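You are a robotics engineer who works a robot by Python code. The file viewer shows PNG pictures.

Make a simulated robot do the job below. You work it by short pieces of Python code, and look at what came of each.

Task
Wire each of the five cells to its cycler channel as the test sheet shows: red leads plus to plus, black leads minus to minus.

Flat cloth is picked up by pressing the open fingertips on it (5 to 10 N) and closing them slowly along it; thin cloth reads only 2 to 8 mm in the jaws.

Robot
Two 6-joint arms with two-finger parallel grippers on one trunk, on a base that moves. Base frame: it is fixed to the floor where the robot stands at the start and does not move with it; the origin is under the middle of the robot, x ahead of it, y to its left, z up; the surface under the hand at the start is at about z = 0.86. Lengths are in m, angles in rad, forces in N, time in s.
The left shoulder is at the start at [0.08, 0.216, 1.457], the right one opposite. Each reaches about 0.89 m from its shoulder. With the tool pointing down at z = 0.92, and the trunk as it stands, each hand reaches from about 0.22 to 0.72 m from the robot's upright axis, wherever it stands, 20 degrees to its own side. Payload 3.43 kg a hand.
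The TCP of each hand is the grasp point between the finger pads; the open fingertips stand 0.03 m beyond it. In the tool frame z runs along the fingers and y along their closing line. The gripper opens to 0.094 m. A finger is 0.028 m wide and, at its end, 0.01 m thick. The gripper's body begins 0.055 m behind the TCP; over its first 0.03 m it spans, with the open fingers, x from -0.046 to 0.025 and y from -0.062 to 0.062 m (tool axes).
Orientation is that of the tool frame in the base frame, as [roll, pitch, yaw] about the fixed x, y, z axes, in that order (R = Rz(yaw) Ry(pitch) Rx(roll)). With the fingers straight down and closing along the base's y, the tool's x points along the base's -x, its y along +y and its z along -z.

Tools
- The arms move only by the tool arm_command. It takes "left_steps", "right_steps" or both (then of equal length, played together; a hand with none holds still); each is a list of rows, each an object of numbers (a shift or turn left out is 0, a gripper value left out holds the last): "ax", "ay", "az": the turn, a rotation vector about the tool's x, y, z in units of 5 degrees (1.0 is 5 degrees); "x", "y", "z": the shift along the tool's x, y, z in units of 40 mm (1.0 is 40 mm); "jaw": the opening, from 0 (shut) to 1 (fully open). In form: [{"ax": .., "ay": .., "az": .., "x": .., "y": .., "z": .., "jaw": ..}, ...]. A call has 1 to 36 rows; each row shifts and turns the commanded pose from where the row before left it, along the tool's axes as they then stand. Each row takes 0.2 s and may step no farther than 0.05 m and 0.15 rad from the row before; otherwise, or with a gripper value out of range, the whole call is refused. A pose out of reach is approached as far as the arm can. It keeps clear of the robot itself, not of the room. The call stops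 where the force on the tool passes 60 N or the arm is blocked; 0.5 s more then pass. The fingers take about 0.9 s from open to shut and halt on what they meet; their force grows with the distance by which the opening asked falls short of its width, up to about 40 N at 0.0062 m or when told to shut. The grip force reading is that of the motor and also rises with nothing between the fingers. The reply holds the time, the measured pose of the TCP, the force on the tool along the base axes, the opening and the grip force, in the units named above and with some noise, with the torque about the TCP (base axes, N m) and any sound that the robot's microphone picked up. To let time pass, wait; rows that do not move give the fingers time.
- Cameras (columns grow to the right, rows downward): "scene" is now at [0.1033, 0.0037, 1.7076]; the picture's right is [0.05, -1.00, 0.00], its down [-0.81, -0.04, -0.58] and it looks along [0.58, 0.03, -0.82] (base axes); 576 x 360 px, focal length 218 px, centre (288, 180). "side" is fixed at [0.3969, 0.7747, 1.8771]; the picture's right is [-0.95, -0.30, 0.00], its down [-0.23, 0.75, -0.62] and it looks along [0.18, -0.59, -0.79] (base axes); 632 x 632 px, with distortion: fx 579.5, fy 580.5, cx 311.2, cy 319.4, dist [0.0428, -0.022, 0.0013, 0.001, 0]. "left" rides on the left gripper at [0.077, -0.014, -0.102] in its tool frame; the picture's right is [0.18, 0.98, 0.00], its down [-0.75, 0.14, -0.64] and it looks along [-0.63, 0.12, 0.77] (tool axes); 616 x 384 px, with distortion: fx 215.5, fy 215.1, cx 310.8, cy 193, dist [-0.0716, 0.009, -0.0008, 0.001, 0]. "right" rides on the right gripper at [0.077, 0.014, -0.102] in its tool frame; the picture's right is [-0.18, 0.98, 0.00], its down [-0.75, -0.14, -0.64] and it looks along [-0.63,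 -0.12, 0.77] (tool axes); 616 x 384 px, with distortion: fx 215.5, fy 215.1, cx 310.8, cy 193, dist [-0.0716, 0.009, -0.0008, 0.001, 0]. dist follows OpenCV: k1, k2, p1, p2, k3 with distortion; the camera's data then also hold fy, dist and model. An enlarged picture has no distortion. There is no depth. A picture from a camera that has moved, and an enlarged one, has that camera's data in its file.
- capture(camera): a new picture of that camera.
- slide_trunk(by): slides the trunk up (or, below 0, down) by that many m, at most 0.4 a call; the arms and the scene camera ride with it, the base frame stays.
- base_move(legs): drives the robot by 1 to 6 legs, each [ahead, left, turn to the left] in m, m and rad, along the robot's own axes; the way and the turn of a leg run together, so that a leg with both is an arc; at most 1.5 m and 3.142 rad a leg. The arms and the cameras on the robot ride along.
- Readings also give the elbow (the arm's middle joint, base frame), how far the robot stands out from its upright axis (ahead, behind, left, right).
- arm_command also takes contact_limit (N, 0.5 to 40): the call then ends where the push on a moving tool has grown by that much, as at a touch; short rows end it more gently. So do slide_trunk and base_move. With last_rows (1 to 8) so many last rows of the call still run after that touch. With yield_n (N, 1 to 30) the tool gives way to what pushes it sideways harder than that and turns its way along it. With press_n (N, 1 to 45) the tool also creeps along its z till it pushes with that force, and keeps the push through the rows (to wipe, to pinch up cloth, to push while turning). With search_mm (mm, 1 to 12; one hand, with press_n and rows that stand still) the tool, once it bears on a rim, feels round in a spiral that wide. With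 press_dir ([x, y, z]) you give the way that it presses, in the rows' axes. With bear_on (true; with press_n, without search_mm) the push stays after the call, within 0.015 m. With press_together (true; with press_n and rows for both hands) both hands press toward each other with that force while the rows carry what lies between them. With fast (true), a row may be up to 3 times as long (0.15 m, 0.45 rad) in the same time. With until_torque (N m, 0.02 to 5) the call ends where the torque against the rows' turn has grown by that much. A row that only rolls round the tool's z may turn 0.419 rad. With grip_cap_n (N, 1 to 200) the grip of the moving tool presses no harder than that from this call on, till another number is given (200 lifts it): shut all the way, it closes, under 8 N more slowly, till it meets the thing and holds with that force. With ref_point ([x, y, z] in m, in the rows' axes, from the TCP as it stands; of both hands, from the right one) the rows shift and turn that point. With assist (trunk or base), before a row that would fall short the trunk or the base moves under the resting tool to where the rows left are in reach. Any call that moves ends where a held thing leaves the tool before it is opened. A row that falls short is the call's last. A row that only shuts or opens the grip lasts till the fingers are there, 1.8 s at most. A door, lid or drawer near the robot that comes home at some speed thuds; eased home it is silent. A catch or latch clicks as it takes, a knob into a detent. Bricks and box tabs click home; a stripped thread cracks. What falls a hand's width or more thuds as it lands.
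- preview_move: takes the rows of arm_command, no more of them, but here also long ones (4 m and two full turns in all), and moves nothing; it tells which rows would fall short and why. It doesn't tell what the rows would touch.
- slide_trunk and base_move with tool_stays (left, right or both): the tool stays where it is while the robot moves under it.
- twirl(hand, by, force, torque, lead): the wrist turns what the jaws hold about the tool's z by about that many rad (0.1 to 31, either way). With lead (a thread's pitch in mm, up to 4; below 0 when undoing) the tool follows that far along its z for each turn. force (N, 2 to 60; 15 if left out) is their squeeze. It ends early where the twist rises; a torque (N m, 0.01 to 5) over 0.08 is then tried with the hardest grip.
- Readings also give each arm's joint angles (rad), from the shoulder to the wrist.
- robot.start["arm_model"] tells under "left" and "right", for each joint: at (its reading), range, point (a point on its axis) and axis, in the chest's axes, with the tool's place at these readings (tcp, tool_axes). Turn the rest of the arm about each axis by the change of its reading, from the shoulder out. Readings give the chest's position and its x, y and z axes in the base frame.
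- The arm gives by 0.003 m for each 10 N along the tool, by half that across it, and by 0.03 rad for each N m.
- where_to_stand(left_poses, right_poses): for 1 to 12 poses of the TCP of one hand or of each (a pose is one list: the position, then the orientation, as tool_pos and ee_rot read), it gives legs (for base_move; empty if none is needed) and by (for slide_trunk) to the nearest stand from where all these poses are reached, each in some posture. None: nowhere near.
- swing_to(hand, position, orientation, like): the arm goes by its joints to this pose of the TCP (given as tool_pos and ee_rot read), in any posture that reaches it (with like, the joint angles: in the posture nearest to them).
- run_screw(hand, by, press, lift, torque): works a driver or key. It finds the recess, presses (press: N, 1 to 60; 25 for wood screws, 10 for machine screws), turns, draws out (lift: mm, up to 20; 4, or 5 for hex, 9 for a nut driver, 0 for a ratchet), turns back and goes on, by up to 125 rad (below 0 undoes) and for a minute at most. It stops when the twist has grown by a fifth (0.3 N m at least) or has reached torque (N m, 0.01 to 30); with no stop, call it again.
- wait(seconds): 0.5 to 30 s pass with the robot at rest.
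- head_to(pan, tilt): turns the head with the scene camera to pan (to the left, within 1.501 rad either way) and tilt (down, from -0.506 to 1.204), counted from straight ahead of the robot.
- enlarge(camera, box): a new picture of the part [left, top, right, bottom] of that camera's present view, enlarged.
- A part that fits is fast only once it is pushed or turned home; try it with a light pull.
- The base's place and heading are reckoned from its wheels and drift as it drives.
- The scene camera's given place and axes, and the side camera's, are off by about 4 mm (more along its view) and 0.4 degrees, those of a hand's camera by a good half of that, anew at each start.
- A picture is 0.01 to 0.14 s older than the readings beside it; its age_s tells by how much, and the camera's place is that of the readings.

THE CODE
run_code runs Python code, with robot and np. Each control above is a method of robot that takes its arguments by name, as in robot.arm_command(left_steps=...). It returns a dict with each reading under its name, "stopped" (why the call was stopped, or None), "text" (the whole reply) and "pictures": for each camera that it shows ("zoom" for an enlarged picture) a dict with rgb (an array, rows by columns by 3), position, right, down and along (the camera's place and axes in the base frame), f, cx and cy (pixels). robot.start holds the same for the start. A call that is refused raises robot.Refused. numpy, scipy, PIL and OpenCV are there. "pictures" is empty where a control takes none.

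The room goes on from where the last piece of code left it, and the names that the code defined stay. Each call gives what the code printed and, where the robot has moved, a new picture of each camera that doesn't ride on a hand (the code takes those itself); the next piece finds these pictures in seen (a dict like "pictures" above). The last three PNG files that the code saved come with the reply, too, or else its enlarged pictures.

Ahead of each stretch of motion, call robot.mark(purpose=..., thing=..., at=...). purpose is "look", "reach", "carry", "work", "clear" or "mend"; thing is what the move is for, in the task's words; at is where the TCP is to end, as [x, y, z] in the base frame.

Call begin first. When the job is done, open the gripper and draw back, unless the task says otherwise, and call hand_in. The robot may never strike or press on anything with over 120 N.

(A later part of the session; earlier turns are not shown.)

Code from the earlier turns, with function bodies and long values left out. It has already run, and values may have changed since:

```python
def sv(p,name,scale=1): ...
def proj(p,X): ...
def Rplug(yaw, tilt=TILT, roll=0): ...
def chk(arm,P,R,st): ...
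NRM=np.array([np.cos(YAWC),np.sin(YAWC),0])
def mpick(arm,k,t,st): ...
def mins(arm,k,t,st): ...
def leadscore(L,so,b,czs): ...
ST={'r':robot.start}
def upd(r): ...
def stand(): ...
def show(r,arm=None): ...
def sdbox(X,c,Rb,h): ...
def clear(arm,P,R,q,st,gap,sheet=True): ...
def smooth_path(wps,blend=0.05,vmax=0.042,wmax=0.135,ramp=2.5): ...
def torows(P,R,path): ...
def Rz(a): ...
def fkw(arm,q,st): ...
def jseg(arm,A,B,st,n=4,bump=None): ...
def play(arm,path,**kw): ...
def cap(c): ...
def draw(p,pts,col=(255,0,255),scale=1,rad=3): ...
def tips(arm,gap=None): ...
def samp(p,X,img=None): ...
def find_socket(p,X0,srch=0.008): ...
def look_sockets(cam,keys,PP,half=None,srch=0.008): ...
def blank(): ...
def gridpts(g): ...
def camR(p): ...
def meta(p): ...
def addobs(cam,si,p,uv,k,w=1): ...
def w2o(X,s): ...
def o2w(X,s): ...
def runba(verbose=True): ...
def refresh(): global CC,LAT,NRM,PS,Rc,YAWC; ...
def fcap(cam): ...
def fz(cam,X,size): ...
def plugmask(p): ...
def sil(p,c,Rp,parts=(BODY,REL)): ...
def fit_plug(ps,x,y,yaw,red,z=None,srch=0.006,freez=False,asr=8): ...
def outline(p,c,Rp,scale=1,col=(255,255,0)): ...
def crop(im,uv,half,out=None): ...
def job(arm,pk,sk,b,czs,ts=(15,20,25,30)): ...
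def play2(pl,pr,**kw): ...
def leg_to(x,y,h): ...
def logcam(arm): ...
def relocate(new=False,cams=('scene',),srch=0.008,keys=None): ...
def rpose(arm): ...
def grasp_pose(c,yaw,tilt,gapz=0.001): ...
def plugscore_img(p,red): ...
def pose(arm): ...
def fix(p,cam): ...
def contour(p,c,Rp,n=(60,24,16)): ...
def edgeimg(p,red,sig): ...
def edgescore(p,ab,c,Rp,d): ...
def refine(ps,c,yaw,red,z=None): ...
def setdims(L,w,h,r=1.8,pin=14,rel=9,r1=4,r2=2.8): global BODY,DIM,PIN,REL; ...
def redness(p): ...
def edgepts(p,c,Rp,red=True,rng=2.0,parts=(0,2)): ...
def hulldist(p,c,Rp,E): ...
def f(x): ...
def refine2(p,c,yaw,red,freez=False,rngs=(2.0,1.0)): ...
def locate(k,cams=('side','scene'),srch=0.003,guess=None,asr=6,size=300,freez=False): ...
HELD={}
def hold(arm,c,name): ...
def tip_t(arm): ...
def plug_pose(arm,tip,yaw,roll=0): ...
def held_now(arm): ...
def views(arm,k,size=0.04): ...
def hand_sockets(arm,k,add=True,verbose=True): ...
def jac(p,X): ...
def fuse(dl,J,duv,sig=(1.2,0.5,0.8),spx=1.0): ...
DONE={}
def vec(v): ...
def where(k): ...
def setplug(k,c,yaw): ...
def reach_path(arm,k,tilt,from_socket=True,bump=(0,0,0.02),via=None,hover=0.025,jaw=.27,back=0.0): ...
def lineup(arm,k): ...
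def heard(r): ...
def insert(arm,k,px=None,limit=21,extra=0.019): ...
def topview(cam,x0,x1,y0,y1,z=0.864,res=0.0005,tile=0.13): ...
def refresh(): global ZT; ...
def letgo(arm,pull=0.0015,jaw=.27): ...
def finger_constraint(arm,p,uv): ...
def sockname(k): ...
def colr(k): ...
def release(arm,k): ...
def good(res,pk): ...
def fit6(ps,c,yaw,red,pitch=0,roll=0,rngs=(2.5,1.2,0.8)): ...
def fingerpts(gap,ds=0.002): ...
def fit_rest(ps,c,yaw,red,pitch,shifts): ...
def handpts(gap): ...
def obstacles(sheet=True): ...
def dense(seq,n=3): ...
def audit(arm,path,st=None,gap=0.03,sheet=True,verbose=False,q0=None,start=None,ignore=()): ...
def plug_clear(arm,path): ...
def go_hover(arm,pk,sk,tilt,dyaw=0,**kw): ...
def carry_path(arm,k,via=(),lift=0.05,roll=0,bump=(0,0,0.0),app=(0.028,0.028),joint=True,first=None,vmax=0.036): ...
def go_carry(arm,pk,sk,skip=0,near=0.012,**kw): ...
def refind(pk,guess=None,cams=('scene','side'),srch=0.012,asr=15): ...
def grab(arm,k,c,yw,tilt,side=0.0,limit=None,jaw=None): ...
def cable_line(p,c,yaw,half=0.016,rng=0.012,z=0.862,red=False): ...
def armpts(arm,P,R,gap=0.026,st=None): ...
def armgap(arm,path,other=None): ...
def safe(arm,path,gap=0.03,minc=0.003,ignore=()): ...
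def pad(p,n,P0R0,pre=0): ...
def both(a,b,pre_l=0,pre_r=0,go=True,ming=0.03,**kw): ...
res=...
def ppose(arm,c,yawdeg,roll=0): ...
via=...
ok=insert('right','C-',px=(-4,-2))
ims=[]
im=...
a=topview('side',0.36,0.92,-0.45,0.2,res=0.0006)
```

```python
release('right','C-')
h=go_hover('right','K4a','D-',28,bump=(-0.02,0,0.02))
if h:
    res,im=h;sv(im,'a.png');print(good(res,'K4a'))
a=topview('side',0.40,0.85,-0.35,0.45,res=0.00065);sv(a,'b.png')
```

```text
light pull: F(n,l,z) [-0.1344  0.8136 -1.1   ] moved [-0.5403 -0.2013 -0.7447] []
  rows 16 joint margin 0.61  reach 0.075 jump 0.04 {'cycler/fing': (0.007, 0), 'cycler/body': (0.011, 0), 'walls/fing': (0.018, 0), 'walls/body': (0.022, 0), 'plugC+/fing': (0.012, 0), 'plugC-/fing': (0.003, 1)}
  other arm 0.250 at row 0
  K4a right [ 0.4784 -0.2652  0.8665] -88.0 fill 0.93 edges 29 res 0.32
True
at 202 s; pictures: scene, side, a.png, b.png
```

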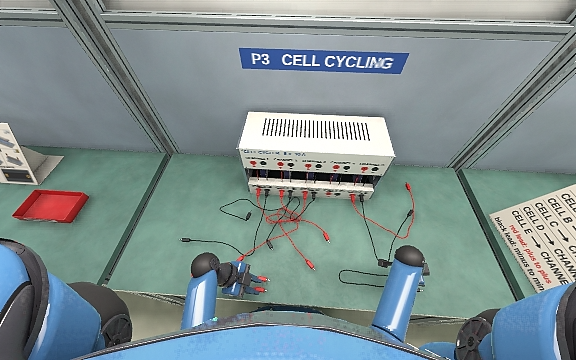

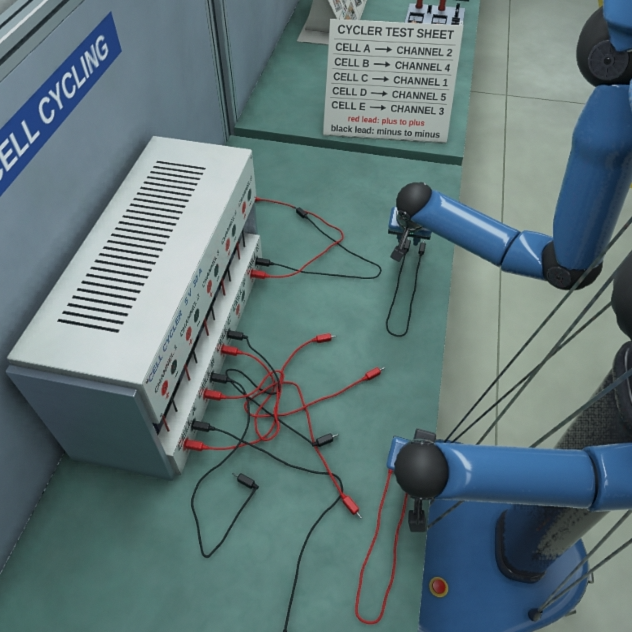

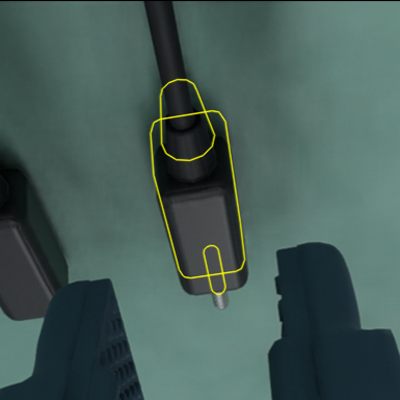

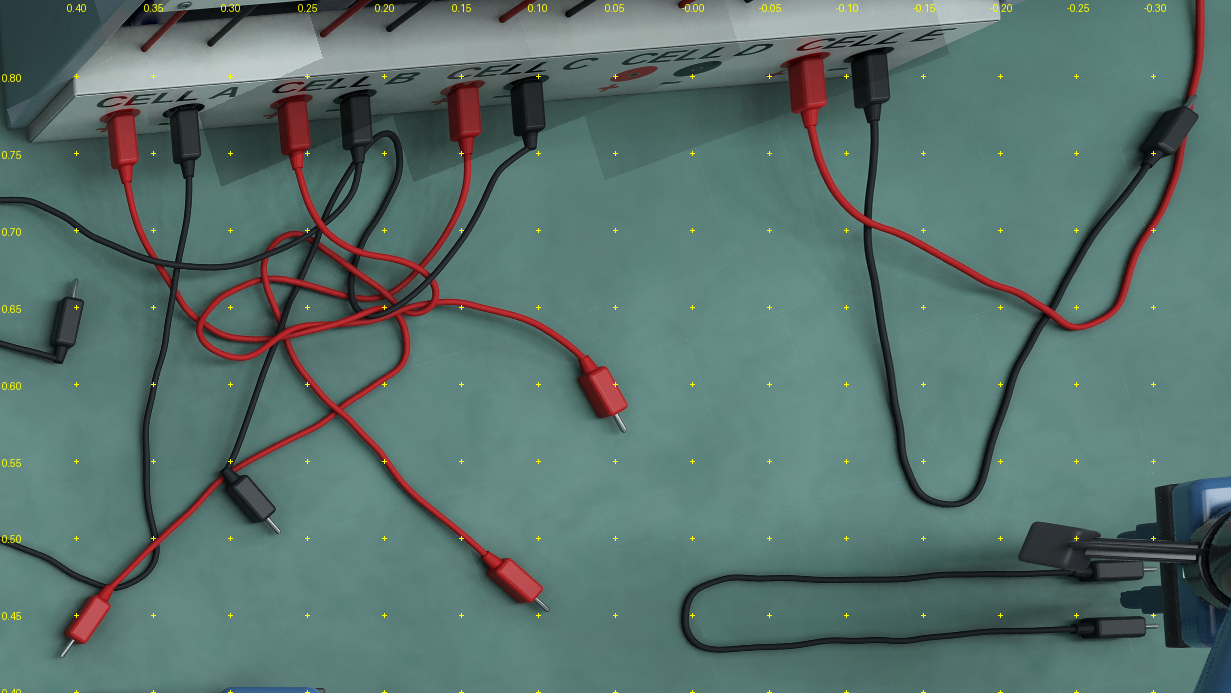

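```python
rs,im=locate('K4a',('right','side'),size=400,srch=0.004,guess=(np.array([0.4786,-0.271,0.8665]),np.radians(-88)));sv(im,'a.png');res=rs[0]
```

```text
K4a right [ 0.4784 -0.2647  0.8665] -88.0 fill 1.00 edges 30 res 0.29
  K4a side [ 0.4868 -0.2443  0.8665] -150.2 fill 1.36 edges 13 res 0.22
at 202 s; pictures: a.png
```

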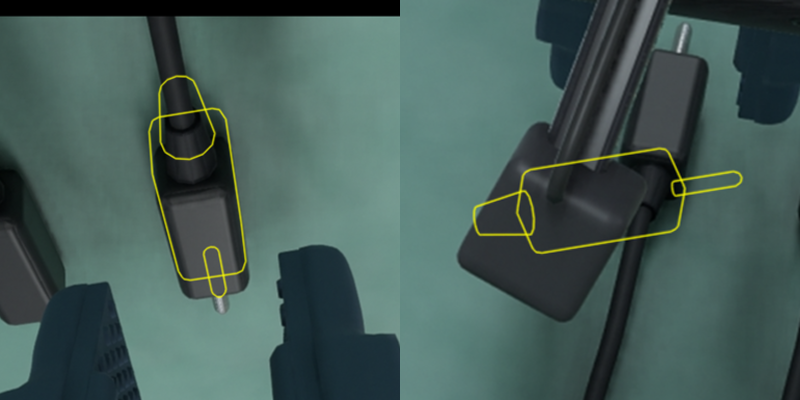

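```python
def relook(arm,pk,c,yw,offs=(0,0.003,0.006),size=400):
    p=fz(arm,c,.036);out=[];tiles=[];d=np.array([np.cos(yw),np.sin(yw),0])
    for o in offs:
        c2,y2,n,e=refine2(p,np.array(c)+o*d,yw,pk[0]=='R',False);print('  ',o,c2,round(np.degrees(y2),1),n,round(e,2));out.append((c2,y2,1.0,n,e,p))
        tiles.append(crop(outline(p,c2,Rz(np.degrees(y2))),proj(p,c),min(p['rgb'].shape[0]/2,p['f']*.04/((c2-p['position'])@p['along'])),size))
    return out,np.hstack(tiles)
out,im=relook('right','K4a',res[0],res[1],(0.004,0.006,0.008));sv(im,'a.png')
```

```text
   0.004 [ 0.4784 -0.2711  0.8665] -86.6 43 0.13
   0.006 [ 0.4784 -0.2712  0.8665] -86.6 42 0.13
   0.008 [ 0.4784 -0.2712  0.8665] -86.5 43 0.12
at 202 s; pictures: a.png
```

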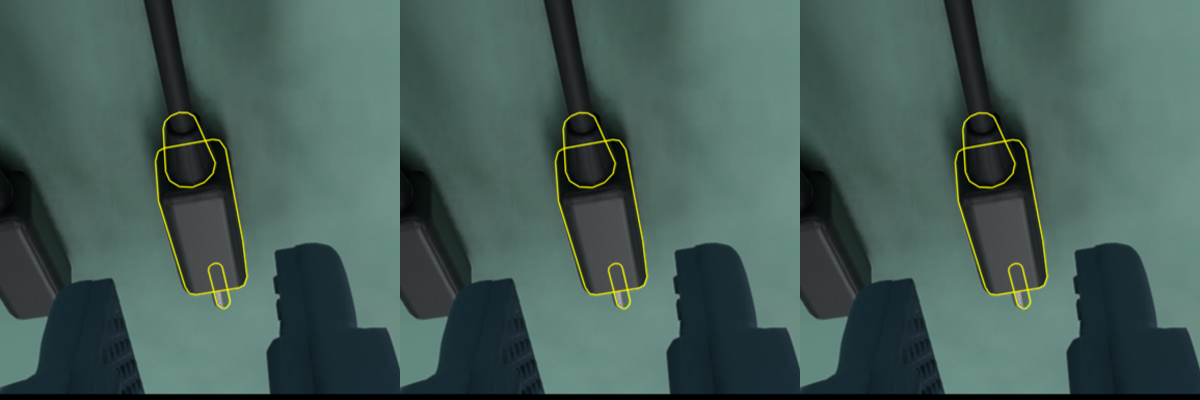

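```python
res=out[1]
if grab('right','K4a',res[0],res[1],28):
    im=go_carry('right','K4a','D-',lift=0.04,bump=(-0.02,0.0,0.02))
    if im is not None: sv(im,'a.png')
a=topview('side',0.40,0.85,-0.35,0.45,res=0.00065);sv(a,'b.png')
```

```text
grab: None gap 0.0128 40.2 F [1.6, 0.3, 3.7] err [ 0.4953  0.084  -1.7077]
held {'c': array([-0.0016,  0.    ,  0.0305]), 'a': array([-0.8851,  0.    ,  0.4654]), 'tilt': np.float64(0.4841115734430664), 'name': 'K4a'}
  plug clearance (mm) [320 318 302 279 255 229 198 167 136 103  75  55  35  34  28  15   8]
  rows 17 joint margin 0.64  reach 0.112 jump 0.04 {'table': (0.002, 0)}
  other arm 0.265 at row 1
t 208.7 stopped: None
  right [0.7383 0.0189 0.9253] [-3.137  0.487 -3.062] F [0.9, -0.2, -0.7] T [0.01, -0.01, -0.02] gap 0.0128 40.3 q [-0.06  0.16  0.    1.39 -0.04 -1.06  0.09]
  stand [0.1354 0.1533 0.0998 1.5026] ["right joints allow a turn about the tool's z of: [2.793, -2.967]"]
  hand sees [('C+', 46, np.float64(12.03)), ('C-', 46, np.float64(12.05)), ('D+', 72, np.float64(12.06)), ('E+', 44, np.float64(12.12)), ('E-', 43, np.float64(12.01))] shift n,l,z [-0.0208 -1.425  -0.5536]
  socket - tip (n,l,z) [ 7.793   0.2259 -0.0451] axis [-0.1587  0.1862]
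  side: disc edges 72 px/mm [[-10.9, -3.3, -1.1], [-1.9, 8.5, -7.4]]
at 209 s; pictures: scene, side, a.png, b.png
```

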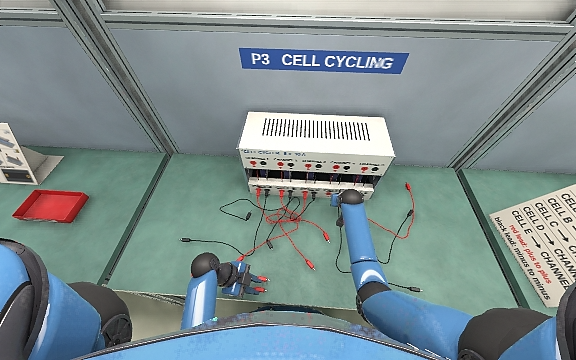

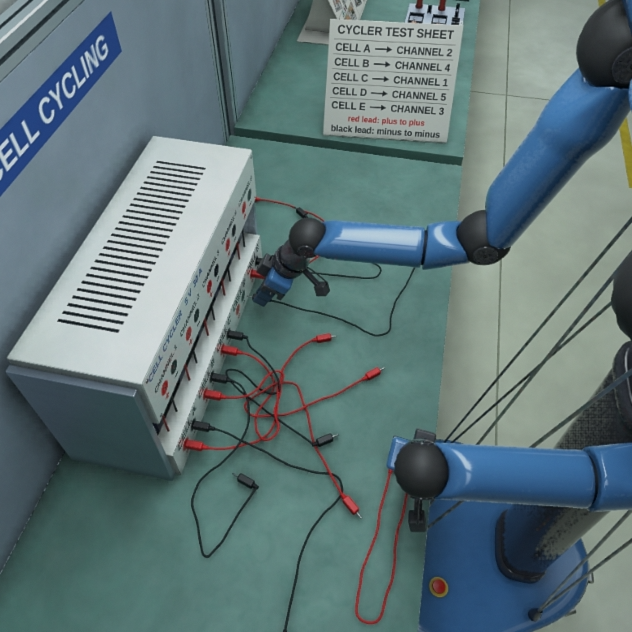

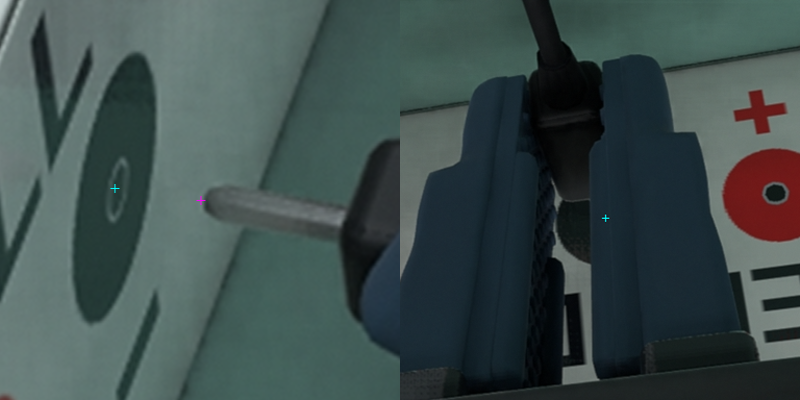

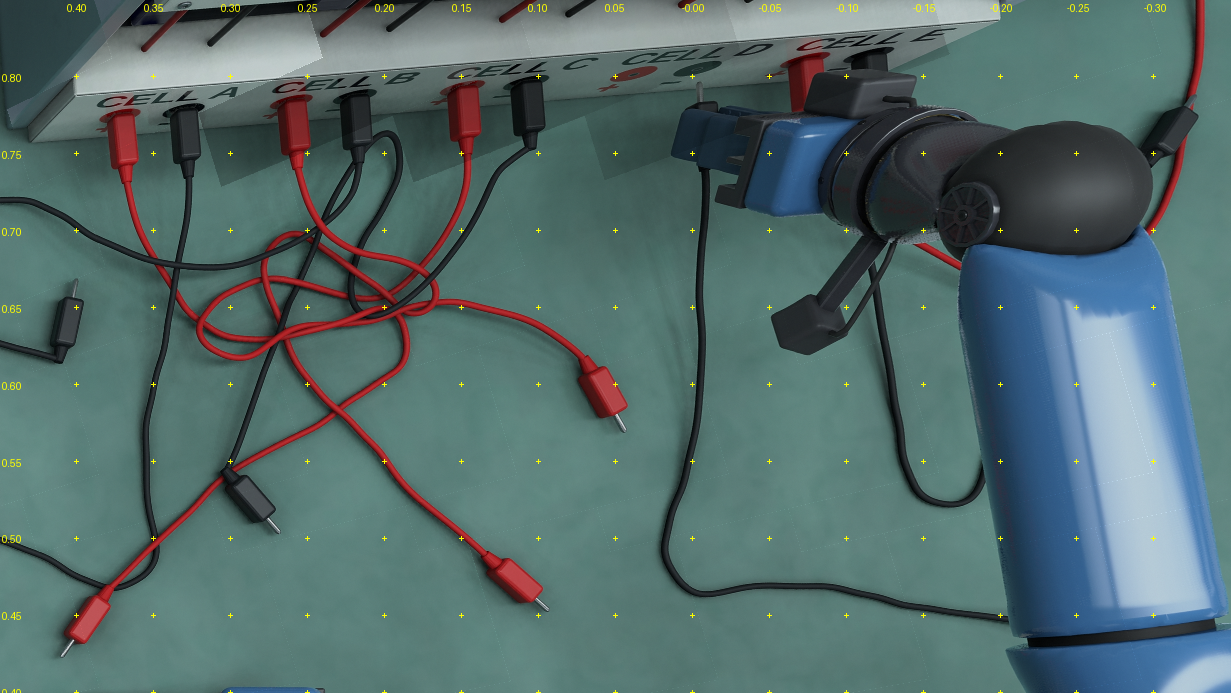

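```python
ok=insert('right','D-',px=(4,1))
if ok: DONE['D-']='K4a'
o,im=refind('K4b',(0.442,-0.265,-88),('scene',));sv(im,'a.png')
```

```text
insert D- aim [8.142  0.2293 0.0001] moved [22.6953  1.4322  0.723 ] depth 14.6 F [-5.2454 -1.5797  0.9   ] ['heard: snap'] stopped in row 14 (r of 14
  K4b scene [ 0.4455 -0.2705  0.8665] -98.1 fill -0.42 edges 0 res 9.00
  not found K4b
at 212 s; pictures: scene, side, a.png
```

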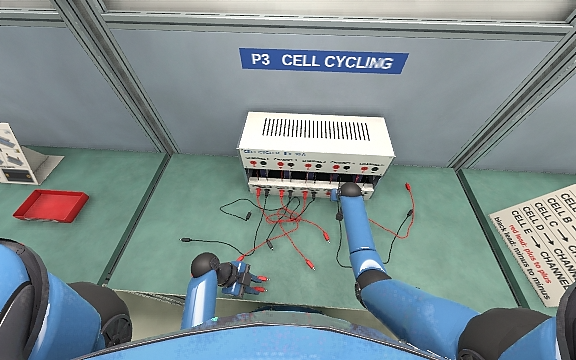

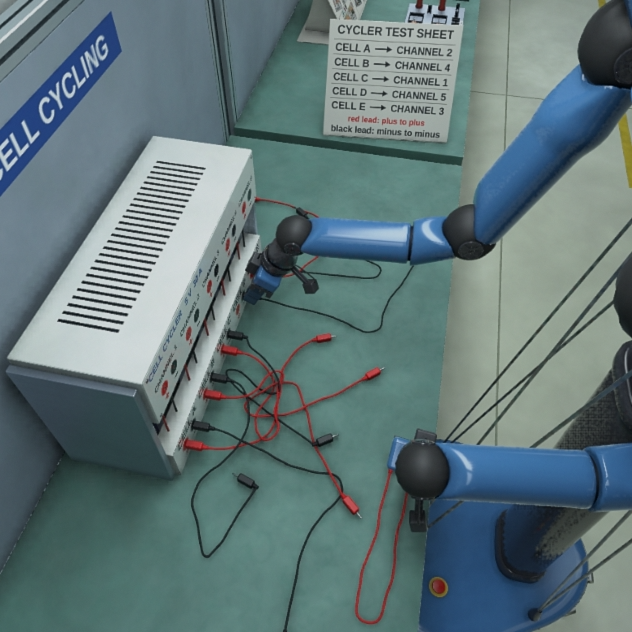

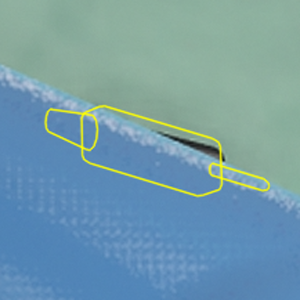

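```python
setplug('K4b',np.array([0.442,-0.269,0.8665]),np.radians(-88))
release('right','D-')
h=go_hover('right','K4b','5-',30,bump=(-0.02,0,0.02))
if h:
    res,im=h;print(good(res,'K4b'))
    out,im2=relook('right','K4b',res[0],res[1],(0.003,0.006));sv(np.hstack([im,im2]),'a.png')
```

```text
light pull: F(n,l,z) [ 1.5542 -0.6282 -2.8   ] moved [-0.5995 -0.1579 -0.5112] []
  rows 16 joint margin 0.63  reach 0.100 jump 0.04 {'cycler/fing': (0.006, 0), 'cycler/body': (0.019, 0), 'walls/fing': (0.017, 0), 'plugD-/fing': (0.004, 1)}
  PREVIEW: right hand would fall short: row 14, 15 (row 14: the arm would meet the robot's body; short by 0.022 m and 0.14 rad; the last pose is in reach with the trunk moved by -0.2 m; with assist the robot looks for a place from which the rows are in reach)
  other arm 0.239 at row 14
at 214 s; pictures: scene, side
```

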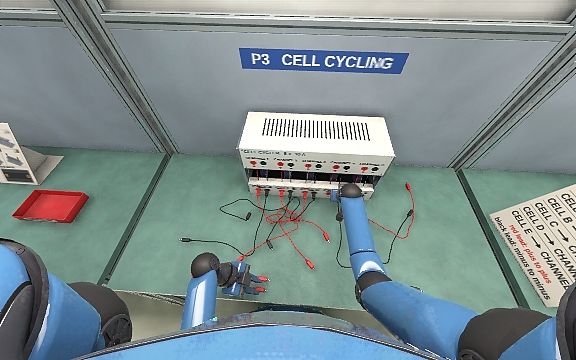

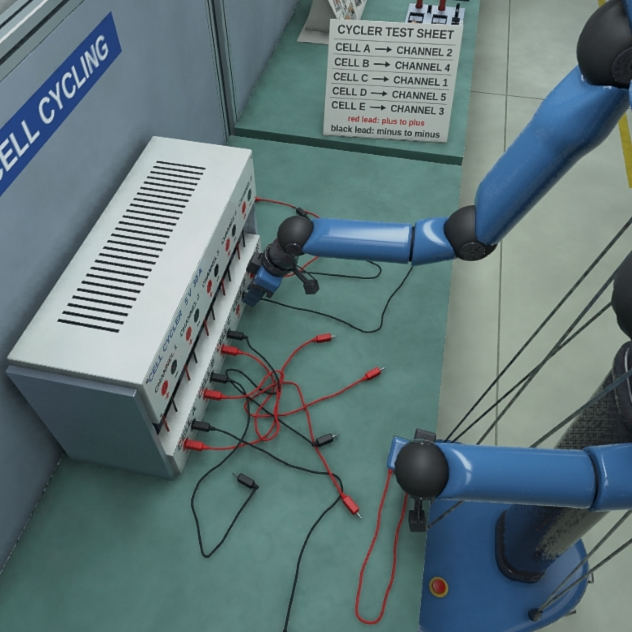

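```python
for t in (27,25,23,21):
    pth,G=reach_path('right','K4b',t,bump=(0.0,0,0.01));RG=pth[-1][1]
    pv=robot.preview_move(right_steps=torows(*pose('right'),pth+[(G,RG,None),(G+[0.01,0,0.04],RG,None)]))['text'];print(t,pv[:160])
    s=chk('right',G,RG,stand());print(np.round(s[0],2))
blank()
```

```text
27 right hand would fall short: row 14, 15 (row 14: the arm would meet the robot's body; short by 0.019 m and 0.087 rad; the last pose is in reach with the trunk m
[ 0.59 -0.33  0.    1.79 -0.43 -1.24  1.14]
25 right hand would fall short: row 14, 15 (row 14: the arm would meet the robot's body; short by 0.019 m and 0.087 rad; the last pose is in reach with the trunk m
[ 0.62 -0.32  0.    1.8  -0.39 -1.26  1.1 ]
23 right hand would fall short: row 14, 15 (row 14: the arm would meet the robot's body; short by 0.019 m and 0.087 rad; the last pose is in reach with the trunk m
[ 0.65 -0.31  0.    1.8  -0.35 -1.28  1.06]
21 right hand would fall short: row 14, 15 (row 14: the arm would meet the robot's body; short by 0.018 m and 0.087 rad; the last pose is in reach with the trunk m
[ 0.67 -0.3   0.    1.8  -0.31 -1.3   1.02]
at 214 s; pictures: scene, side, a.png
```

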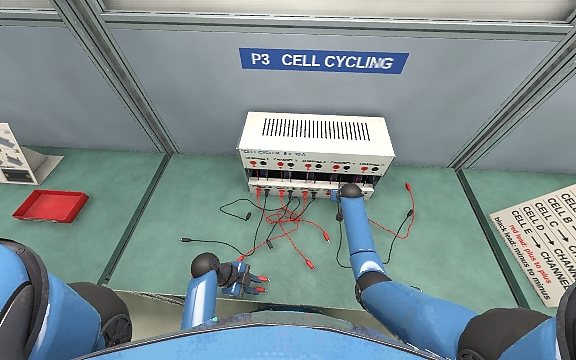

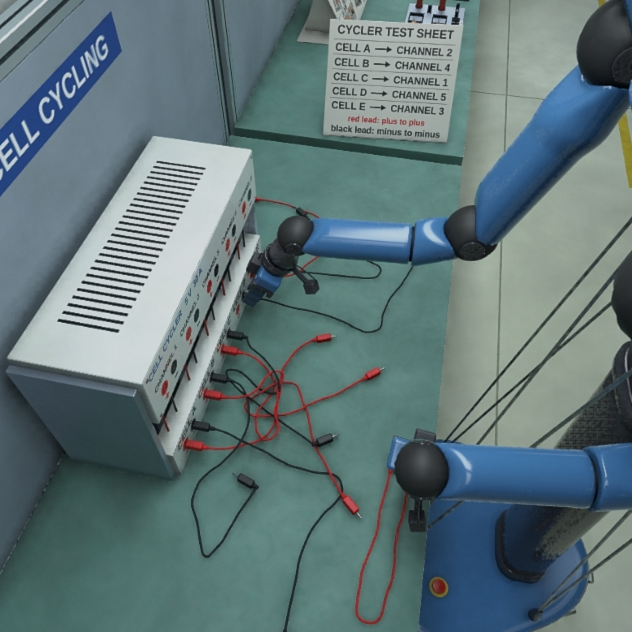

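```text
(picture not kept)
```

```python
def reach2(arm,k,tilt,boff,hover=0.025,bump=(0,0,0.01),via=None,from_socket=True,jaw=.27,back=0.0,up=0.035):
    c,yw=where(k);G,RG=grasp_pose(c,yw,np.radians(tilt));P,R=pose(arm);st=stand()
    w=[(P,R,jaw if from_socket else ST['r'][arm+'_finger_gap']/0.094)]
    if from_socket: w.append((P-up*R[:,2]-back*NRM,R,jaw))
    if via is not None: w+=via
    B=(G+[0,0,hover]+np.array(boff),RG,jaw)
    w+=jseg(arm,w[-1],B,st,6,bump)+[B,(G+[0,0,hover],RG,jaw)]
    return smooth_path(w,blend=0.03),G
for t in (30,26):
  for hv in(0.025,0.02):
    pth,G=reach2('right','K4b',t,(0.03,0,0.008),hover=hv);RG=pth[-1][1]
    pv=robot.preview_move(right_steps=torows(*pose('right'),pth+[(G,RG,None),(G+[0.015,0,0.025],RG,None)]))['text'];print(t,hv,len(pth),pv[:160])
blank()
```

```text
30 0.025 17 right hand would fall short: row 16, 17 (row 16: the arm would meet the robot's body; short by 0.011 m and 0.0 rad; the last pose is in reach with the trunk mov
30 0.02 17 right hand would fall short: row 16, 17 (row 16: the arm would meet the robot's body; short by 0.011 m and 0.0 rad; the last pose is in reach with the trunk mov
26 0.025 17 right hand would fall short: row 16, 17 (row 16: the arm would meet the robot's body; short by 0.014 m and 0.0 rad; the last pose is in reach with the trunk mov
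26 0.02 17 right hand would fall short: row 16, 17 (row 16: the arm would meet the robot's body; short by 0.012 m and 0.0 rad; the last pose is in reach with the trunk mov
at 214 s; pictures: scene, side, a.png
```

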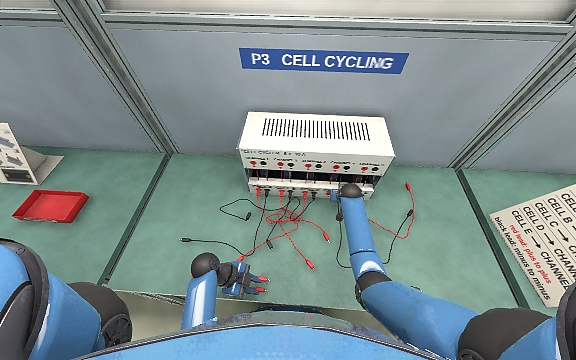

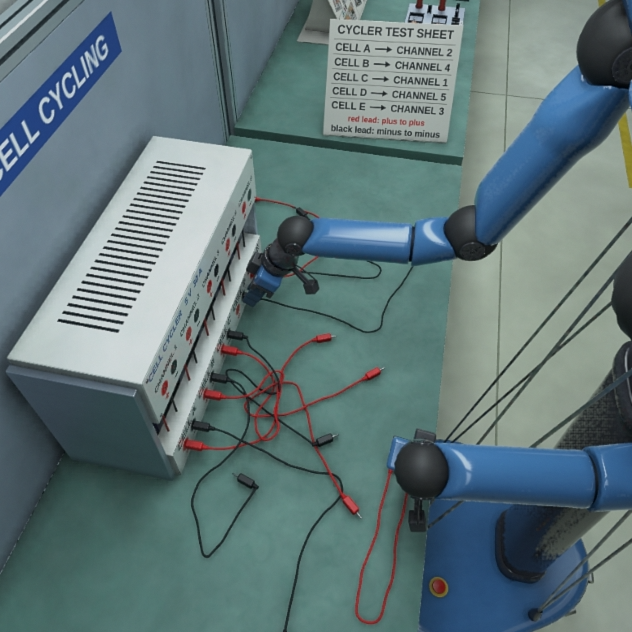

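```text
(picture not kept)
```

```python
for t in (34,38,42,10):
  for hv in(0.02,):
    pth,G=reach2('right','K4b',t,(0.03,0,0.008),hover=hv);RG=pth[-1][1]
    pv=robot.preview_move(right_steps=torows(*pose('right'),pth+[(G,RG,None),(G+[0.015,0,0.025],RG,None)]))['text'];print(t,hv,len(pth),pv[:160],np.round(chk('right',G,RG,stand())[0],2))
print(ST['r'].keys())
blank()
```

```text
34 0.02 17 right hand would fall short: row 16, 17 (row 16: the arm would meet the robot's body; short by 0.005 m and 0.0 rad; another posture of the arm reaches the last  [ 0.49 -0.35  0.    1.77 -0.58 -1.21  1.3 ]
38 0.02 17 right hand would fall short: row 17 (row 17: the arm would meet the robot's body; short by 0.004 m and 0.0 rad; another posture of the arm reaches the last pose [ 0.44 -0.36  0.    1.74 -0.66 -1.2   1.39]
42 0.02 17 every row is in reach [ 0.38 -0.36  0.    1.71 -0.75 -1.2   1.48]
10 0.02 17 every row is in reach [ 0.8  -0.23  0.    1.78 -0.13 -1.43  0.84]
dict_keys(['stopped', 'text', 'time_s', 'left_tool_pos', 'left_ee_rot', 'left_force', 'left_wrist_torque', 'left_finger_gap', 'left_gripper_force', 'left_joint angles', 'left_elbow', 'right_tool_pos', 'right_ee_rot', 'right_force', 'right_wrist_torque', 'right_finger_gap', 'right_gripper_force', 'right_joint angles', 'right_elbow', 'trunk travel left (down, up)', 'robot x, y, heading', 'stands out', 'chest position', 'chest axes', 'head pan, tilt', "right joints allow a turn about the tool's z of", 'left_mean force', 'right_mean force', 'stopped in row 6 (right hand)', 'stopped in row 8 (right hand)', 'stopped in row 10 (right hand)', 'heard', 'stopped in row 14 (right hand)', "left joints allow a turn about the tool's z of", 'stopped in row 14 (left hand)', 'stopped in row 9 (left hand)', 'stopped in row 6 (left hand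)', 'stopped in row 13 (right hand)'])
at 214 s; pictures: scene, side, a.png
```

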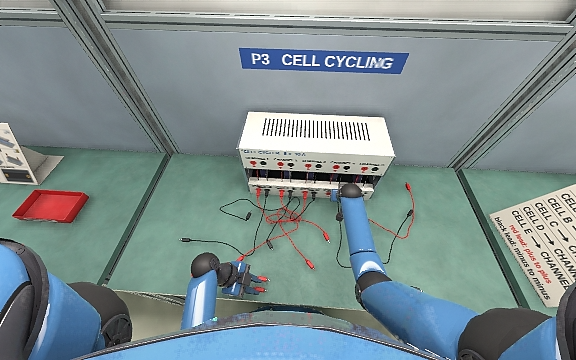

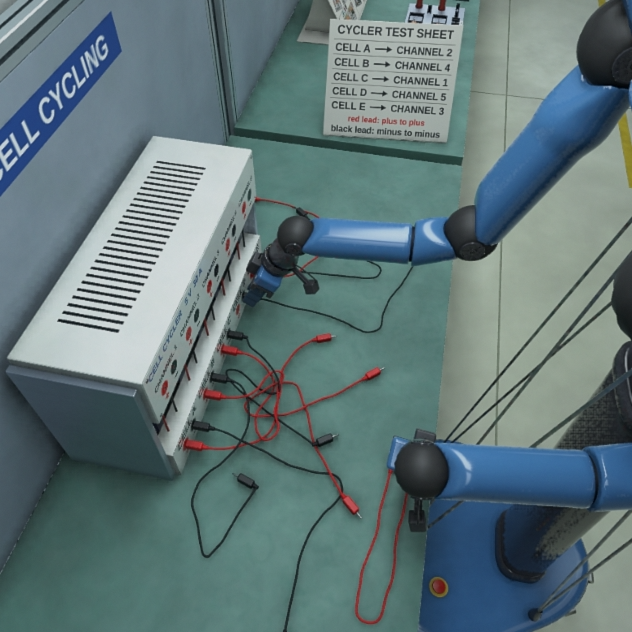

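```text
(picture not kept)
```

```python
c,yw=where('K4b');G,RG=grasp_pose(c,yw,np.radians(33));P,R=pose('right');st=stand()
H=G+[0.013,0,0.024];B=(H+[0.028,0.005,0.01],RG,0.5)
w=[(P,R,.27),(P-0.035*R[:,2],R,.27)];w+=jseg('right',w[-1],B,st,6,(0,0,0.01))+[B,(H,RG,0.5)]
pth=smooth_path(w,blend=0.03)
print(robot.preview_move(right_steps=torows(P,R,pth+[(G+[0.007,0,0.012],RG,None),(G,RG,None),(G+[0.015,0,0.025],RG,None)]))['text'][:200])
if safe('right',pth):
    robot.mark(purpose='reach',thing='black lead for channel 5 minus',at=vec(G))
    r=play('right',pth);show(r,'right')
    rs,im=locate('K4b',('right','side'),size=400,srch=0.012,asr=12);res=rs[0]
    out,im2=relook('right','K4b',res[0],res[1],(0.003,0.006));sv(np.hstack([im,im2]),'a.png')
```

```text
right hand would fall short: row 18, 19 (row 18: the arm would meet the robot's body; short by 0.012 m and 0.0 rad; another posture of the arm reaches the last pose; with assist the robot looks for a 
  rows 17 joint margin 0.64  reach 0.100 jump 0.04 {'cycler/fing': (0.006, 0), 'cycler/body': (0.019, 0), 'walls/fing': (0.017, 0), 'plugD-/fing': (0.004, 1)}
  other arm 0.250 at row 16
t 217.6 stopped: None
  right [ 0.455  -0.2513  0.9162] [3.136 0.571 1.605] F [-0.8, -0.8, 0.8] T [0.0, -0.02, -0.01] gap 0.0465 0.0 q [ 0.49 -0.33  0.    1.83 -0.54 -1.28  1.24]
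  stand [0.1348 0.1541 0.0998 1.5016] ["right joints allow a turn about the tool's z of: [1.745, -4.189]"]
  K4b right [ 0.4437 -0.2684  0.8665] -95.0 fill 0.88 edges 32 res 0.20
  K4b side [ 0.4438 -0.2691  0.8665] -94.9 fill 0.99 edges 32 res 0.14
   0.003 [ 0.4432 -0.2722  0.8665] -94.4 38 0.19
   0.006 [ 0.4432 -0.2722  0.8665] -94.5 38 0.18
at 218 s; pictures: scene, side, a.png
```

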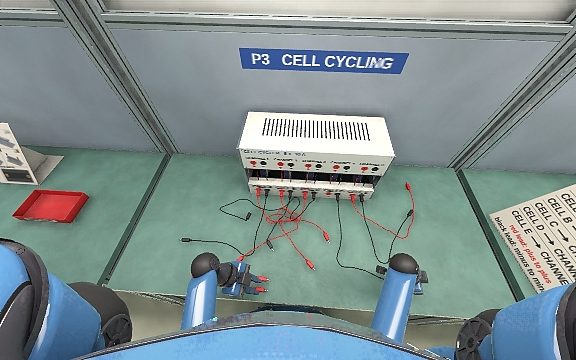

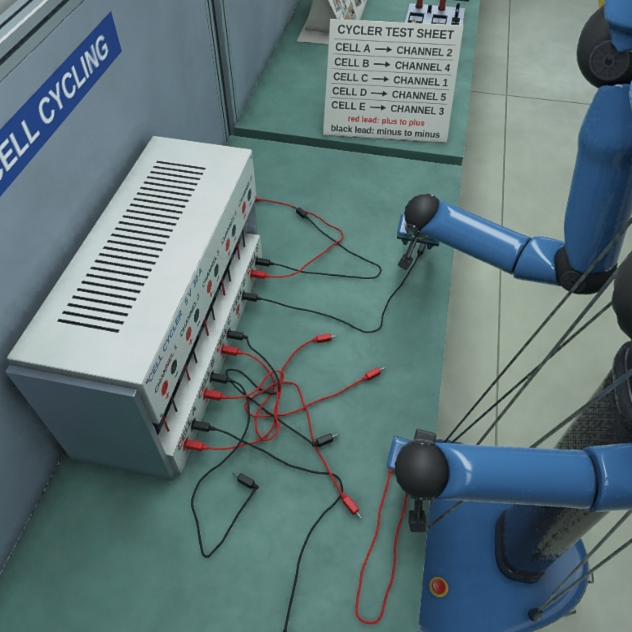

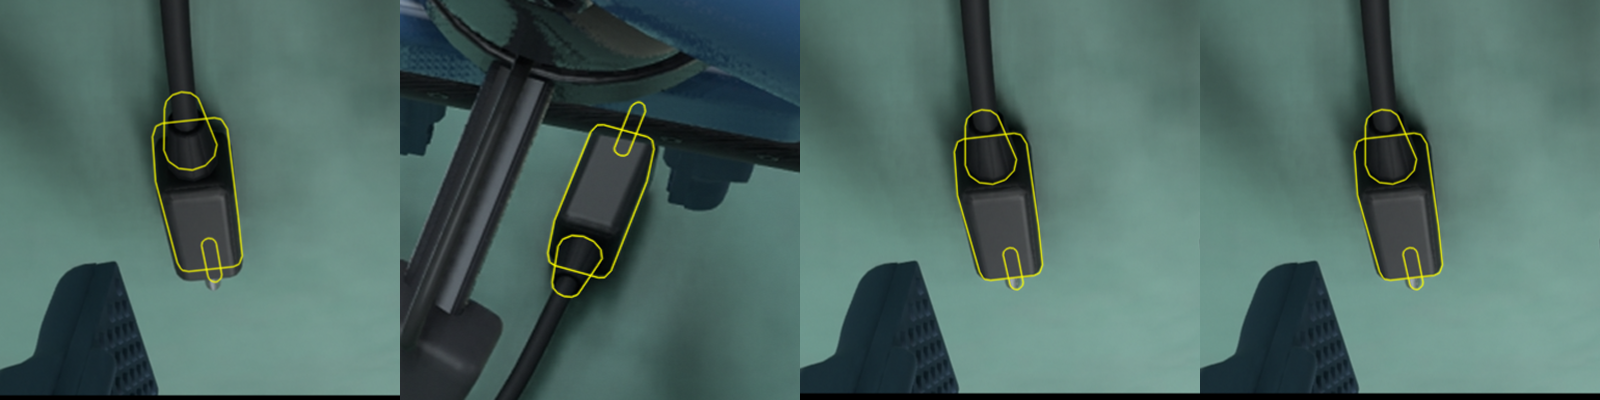

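```python
res=out[1];P,R=pose('right');okp=False
for t in (33,36):
    G,RG=grasp_pose(res[0],res[1],np.radians(t),gapz=0.0016)
    pth=[(G+(P-G)*[a,a,b],RG,0.36) for a,b in((0.6,0.72),(0.25,0.38),(0.05,0.12),(0,0))]
    pv=robot.preview_move(right_steps=torows(P,R,pth+[(G+[0.012,0,0.025],RG,None)]))['text'];print(t,pv[:200])
    if 'short' not in pv: okp=True;break
if okp:
    robot.mark(purpose='reach',thing='black lead',at=vec(G))
    r=upd(robot.arm_command(right_steps=torows(P,R,pth)+[{'jaw':0}]));show(r,'right');print((pose('right')[0]-G)*1e3)
    hold('right',res[0],'K4b')
    pth,Ppre=carry_path('right','5-',first=[0.02,0.005,0.035],bump=(-0.01,0.0,0.0),app=(0.04,0.0))
    print(np.round(plug_clear('right',pth)*1e3).astype(int));print(safe('right',pth,0.013))
    print(np.array([np.r_[p[0]+p[1]@HELD['right']['c']] for p in pth]))
blank()
```

```text
33 every row is in reach
t 219.4 stopped: None
  right [ 0.4442 -0.2539  0.8938] [-3.141  0.579  1.493] F [-0.2, -0.2, 0.8] T [0.02, 0.0, -0.04] gap 0.0126 39.9 q [ 0.49 -0.3   0.    1.74 -0.57 -1.29  1.38]
  stand [0.1351 0.154  0.0998 1.5016] ["right joints allow a turn about the tool's z of: [1.571, -4.363]"]
[ 0.8119  0.1889 -0.8925]
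held {'c': array([-0.0003,  0.    ,  0.0325]), 'a': array([-0.8363,  0.    ,  0.5482]), 'tilt': np.float64(0.580237508576314), 'name': 'K4b'}
[346 335 313 289 266 243 222 200 180 162 136 112  91  73  58  36  15   8]
  rows 18 joint margin 0.42  reach 0.188 jump 0.05 {'table': (0.003, 0)}
  other arm 0.257 at row 0
True
[[ 0.4474 -0.2714  0.8726]
 [ 0.4583 -0.2685  0.8907]
 [ 0.4799 -0.2614  0.9076]
 [ 0.5039 -0.252   0.9179]
 [ 0.5274 -0.2417  0.929 ]
 [ 0.5504 -0.2303  0.9412]
 [ 0.5724 -0.2181  0.9542]
 [ 0.5937 -0.2051  0.968 ]
 [ 0.6141 -0.1914  0.9827]
 [ 0.6334 -0.1771  0.998 ]
 [ 0.6517 -0.1623  1.014 ]
 [ 0.669  -0.1471  1.0306]
 [ 0.6852 -0.1314  1.0476]
 [ 0.7002 -0.1156  1.0651]
 [ 0.7142 -0.1002  1.0819]
 [ 0.7344 -0.0885  1.0938]
 [ 0.7556 -0.0865  1.0941]
 [ 0.7627 -0.0859  1.0941]]
at 219 s; pictures: scene, side, a.png
```

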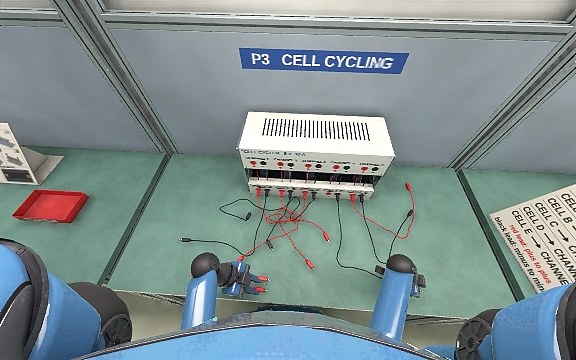

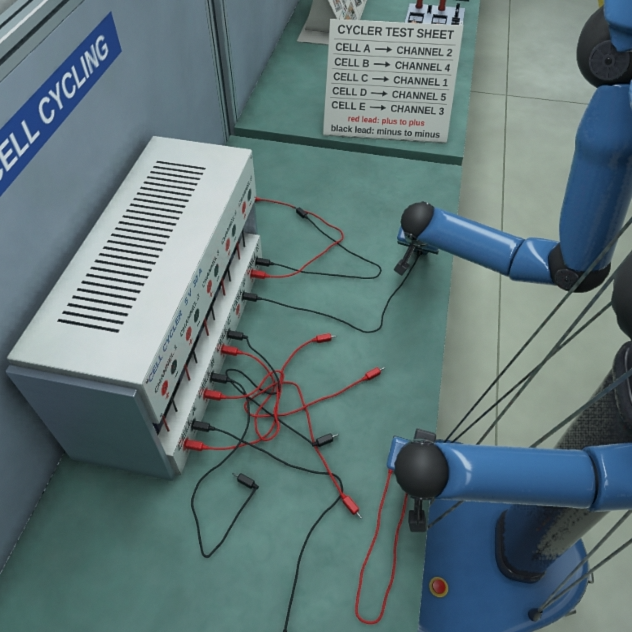

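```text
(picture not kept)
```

```python
im=go_carry('right','K4b','5-',first=[0.02,0.005,0.035],bump=(-0.015,0.02,0.06),app=(0.04,0.005))
if im is not None: sv(im,'a.png')
a=topview('side',0.40,0.85,-0.35,0.45,res=0.00065);sv(a,'b.png')
```

```text
plug clearance (mm) [346 335 313 290 270 252 235 213 187 161 135 113  93  75  58  36  15   8]
  rows 18 joint margin 0.29  reach 0.188 jump 0.04 {'table': (0.003, 0)}
  other arm 0.257 at row 0
t 223.5 stopped: None
  right [ 0.7431 -0.0891  1.1197] [ 3.139  0.576 -3.063] F [-0.5, -0.2, 0.1] T [-0.01, -0.03, 0.0] gap 0.0126 39.4 q [ 0.22  0.2   0.    1.93  0.11 -1.56 -0.16]
  stand [0.1349 0.1539 0.0998 1.5016] ["right joints allow a turn about the tool's z of: [3.142, -2.793]"]
  hand sees [('4+', 72, np.float64(12.02)), ('4-', 72, np.float64(12.03)), ('5+', 72, np.float64(12.05))] shift n,l,z [-0.045  -1.1825 -0.1317]
  socket - tip (n,l,z) [9.3885 0.8325 1.175 ] axis [-0.0896 -0.1765]
  side: disc edges 72 px/mm [[-11.7, -3.4, -1.0], [-1.7, 7.8, -9.6]]
at 224 s; pictures: scene, side, a.png, b.png
```

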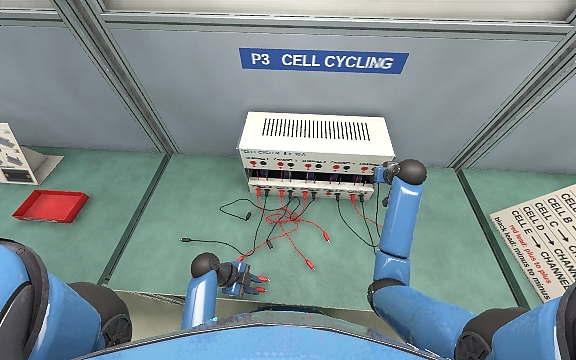

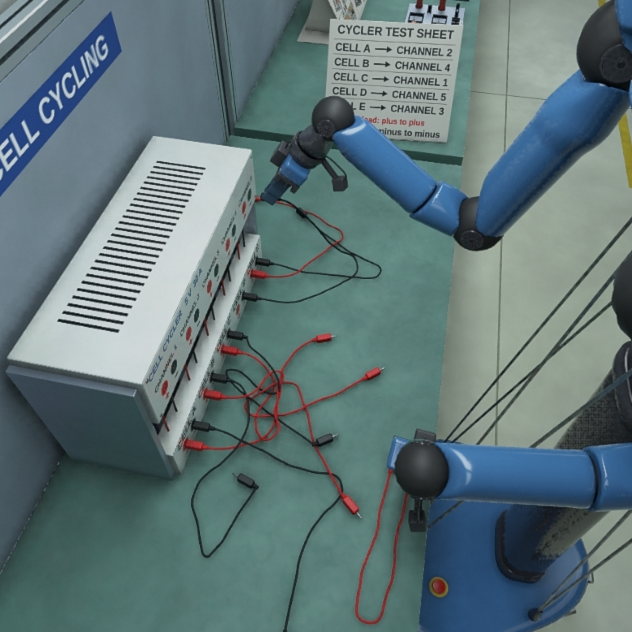

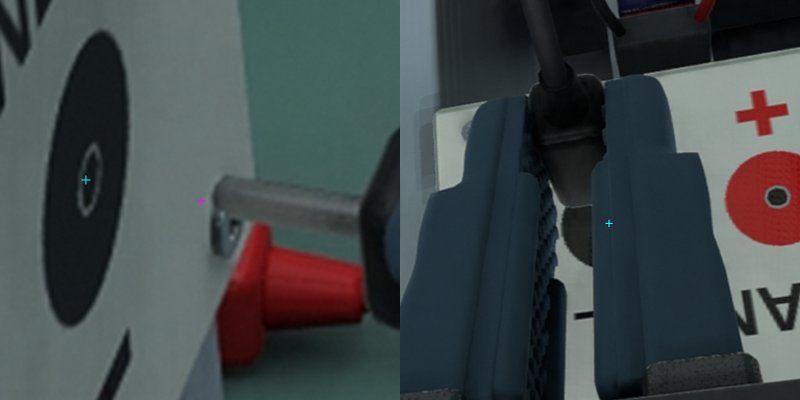

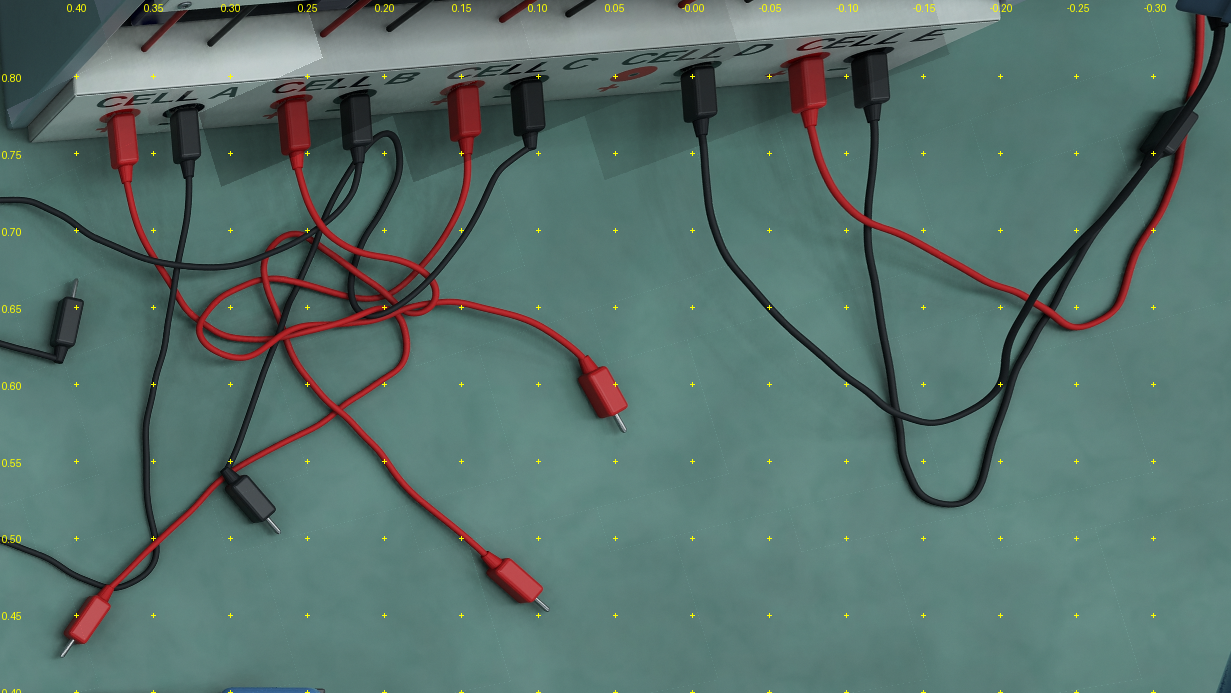

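```python
ok=insert('right','5-',px=(14,-11))
if ok: DONE['5-']='K4b'
p=fz('side',PS['5-']-0.02*NRM,0.04);sv(p['rgb'],'a.png')
```

```text
insert 5- aim [10.5009  1.2218  0.2494] moved [25.3983  1.5187  2.1147] depth 14.9 F [-7.9551 -0.3558 -0.6   ] ['heard: snap'] stopped in row 14 (r of 14
at 227 s; pictures: scene, side, a.png
```

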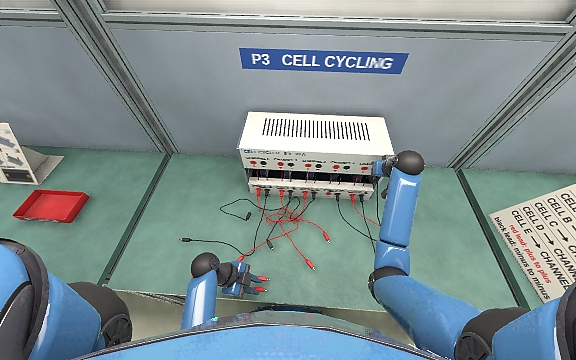

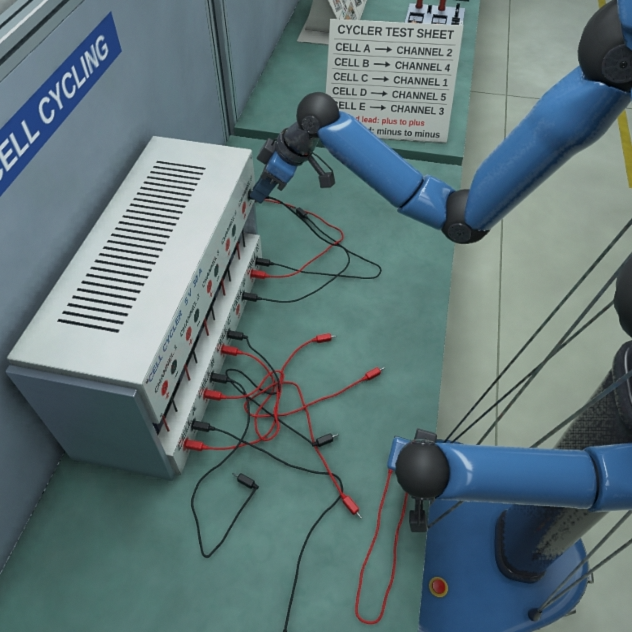

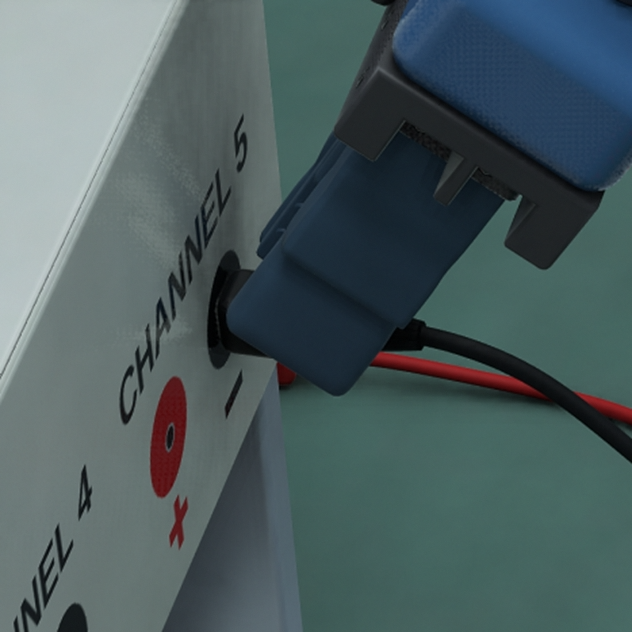

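```python
release('right','5-')
P,R=pose('right');st=stand()
RP=Rplug(np.radians(5),np.radians(25));PP=np.array([0.64,-0.31,1.10])
w=[(P,R,.27),(P-0.035*R[:,2]-0.005*NRM,R,.27),(PP,RP,.27)]
pth=smooth_path(w,blend=0.04)
if safe('right',pth):
    robot.mark(purpose='clear',thing='black lead in channel 5 minus',at=vec(PP))
    r=play('right',pth);show(r,'right')
    c,yw=where('R4b');G,RG=grasp_pose(c,yw,np.radians(32))
    robot.mark(purpose='reach',thing='red lead for cell D plus',at=vec(G))
    r=upd(robot.slide_trunk(by=-0.033));show(r)
    rs,im=locate('R4b',('left',),size=400,srch=0.006);res=rs[0];print(good(res,'R4b'));sv(im,'a.png')
```

```text
light pull: F(n,l,z) [ 1.7025 -0.0382  0.9   ] moved [-1.4998  0.0521 -0.0918] []
  rows 10 joint margin 0.24  reach 0.216 jump 0.03 {'cycler/fing': (0.008, 0), 'walls/fing': (0.019, 0), 'plug5-/fing': (0.003, 1)}
  other arm 0.311 at row 1
t 231.1 stopped: None
  right [ 0.6393 -0.308   1.1021] [-3.136  0.434 -3.049] F [-0.2, 0.5, 0.0] T [-0.04, 0.01, -0.02] gap 0.0257 0.0 q [ 0.79  0.24  0.    1.87  0.3  -1.78 -0.67]
  stand [0.1356 0.1553 0.0998 1.5029] ["right joints allow a turn about the tool's z of: [3.665, -2.269]"]
t 232.1 stopped: None
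  left [0.3552 0.3075 0.9182] [3.139 0.555 1.566] F [0.5, 0.0, -0.2] T [0.02, -0.01, 0.0] gap 0.0257 0.1 q [ 0.14 -0.53  0.    2.07  0.54 -1.67 -1.79]
  right [ 0.64   -0.3094  1.0704] [-3.136  0.434 -3.049] F [-0.9, 0.1, 1.1] T [-0.01, 0.0, 0.03] gap 0.0257 0.1 q [ 0.79  0.24  0.    1.87  0.3  -1.77 -0.67]
  stand [0.1351 0.1551 0.0998 1.4698] []
  R4b left [0.3561 0.2895 0.8665] -90.2 fill 0.84 edges 48 res 0.16
True
at 232 s; pictures: scene, side, a.png
```

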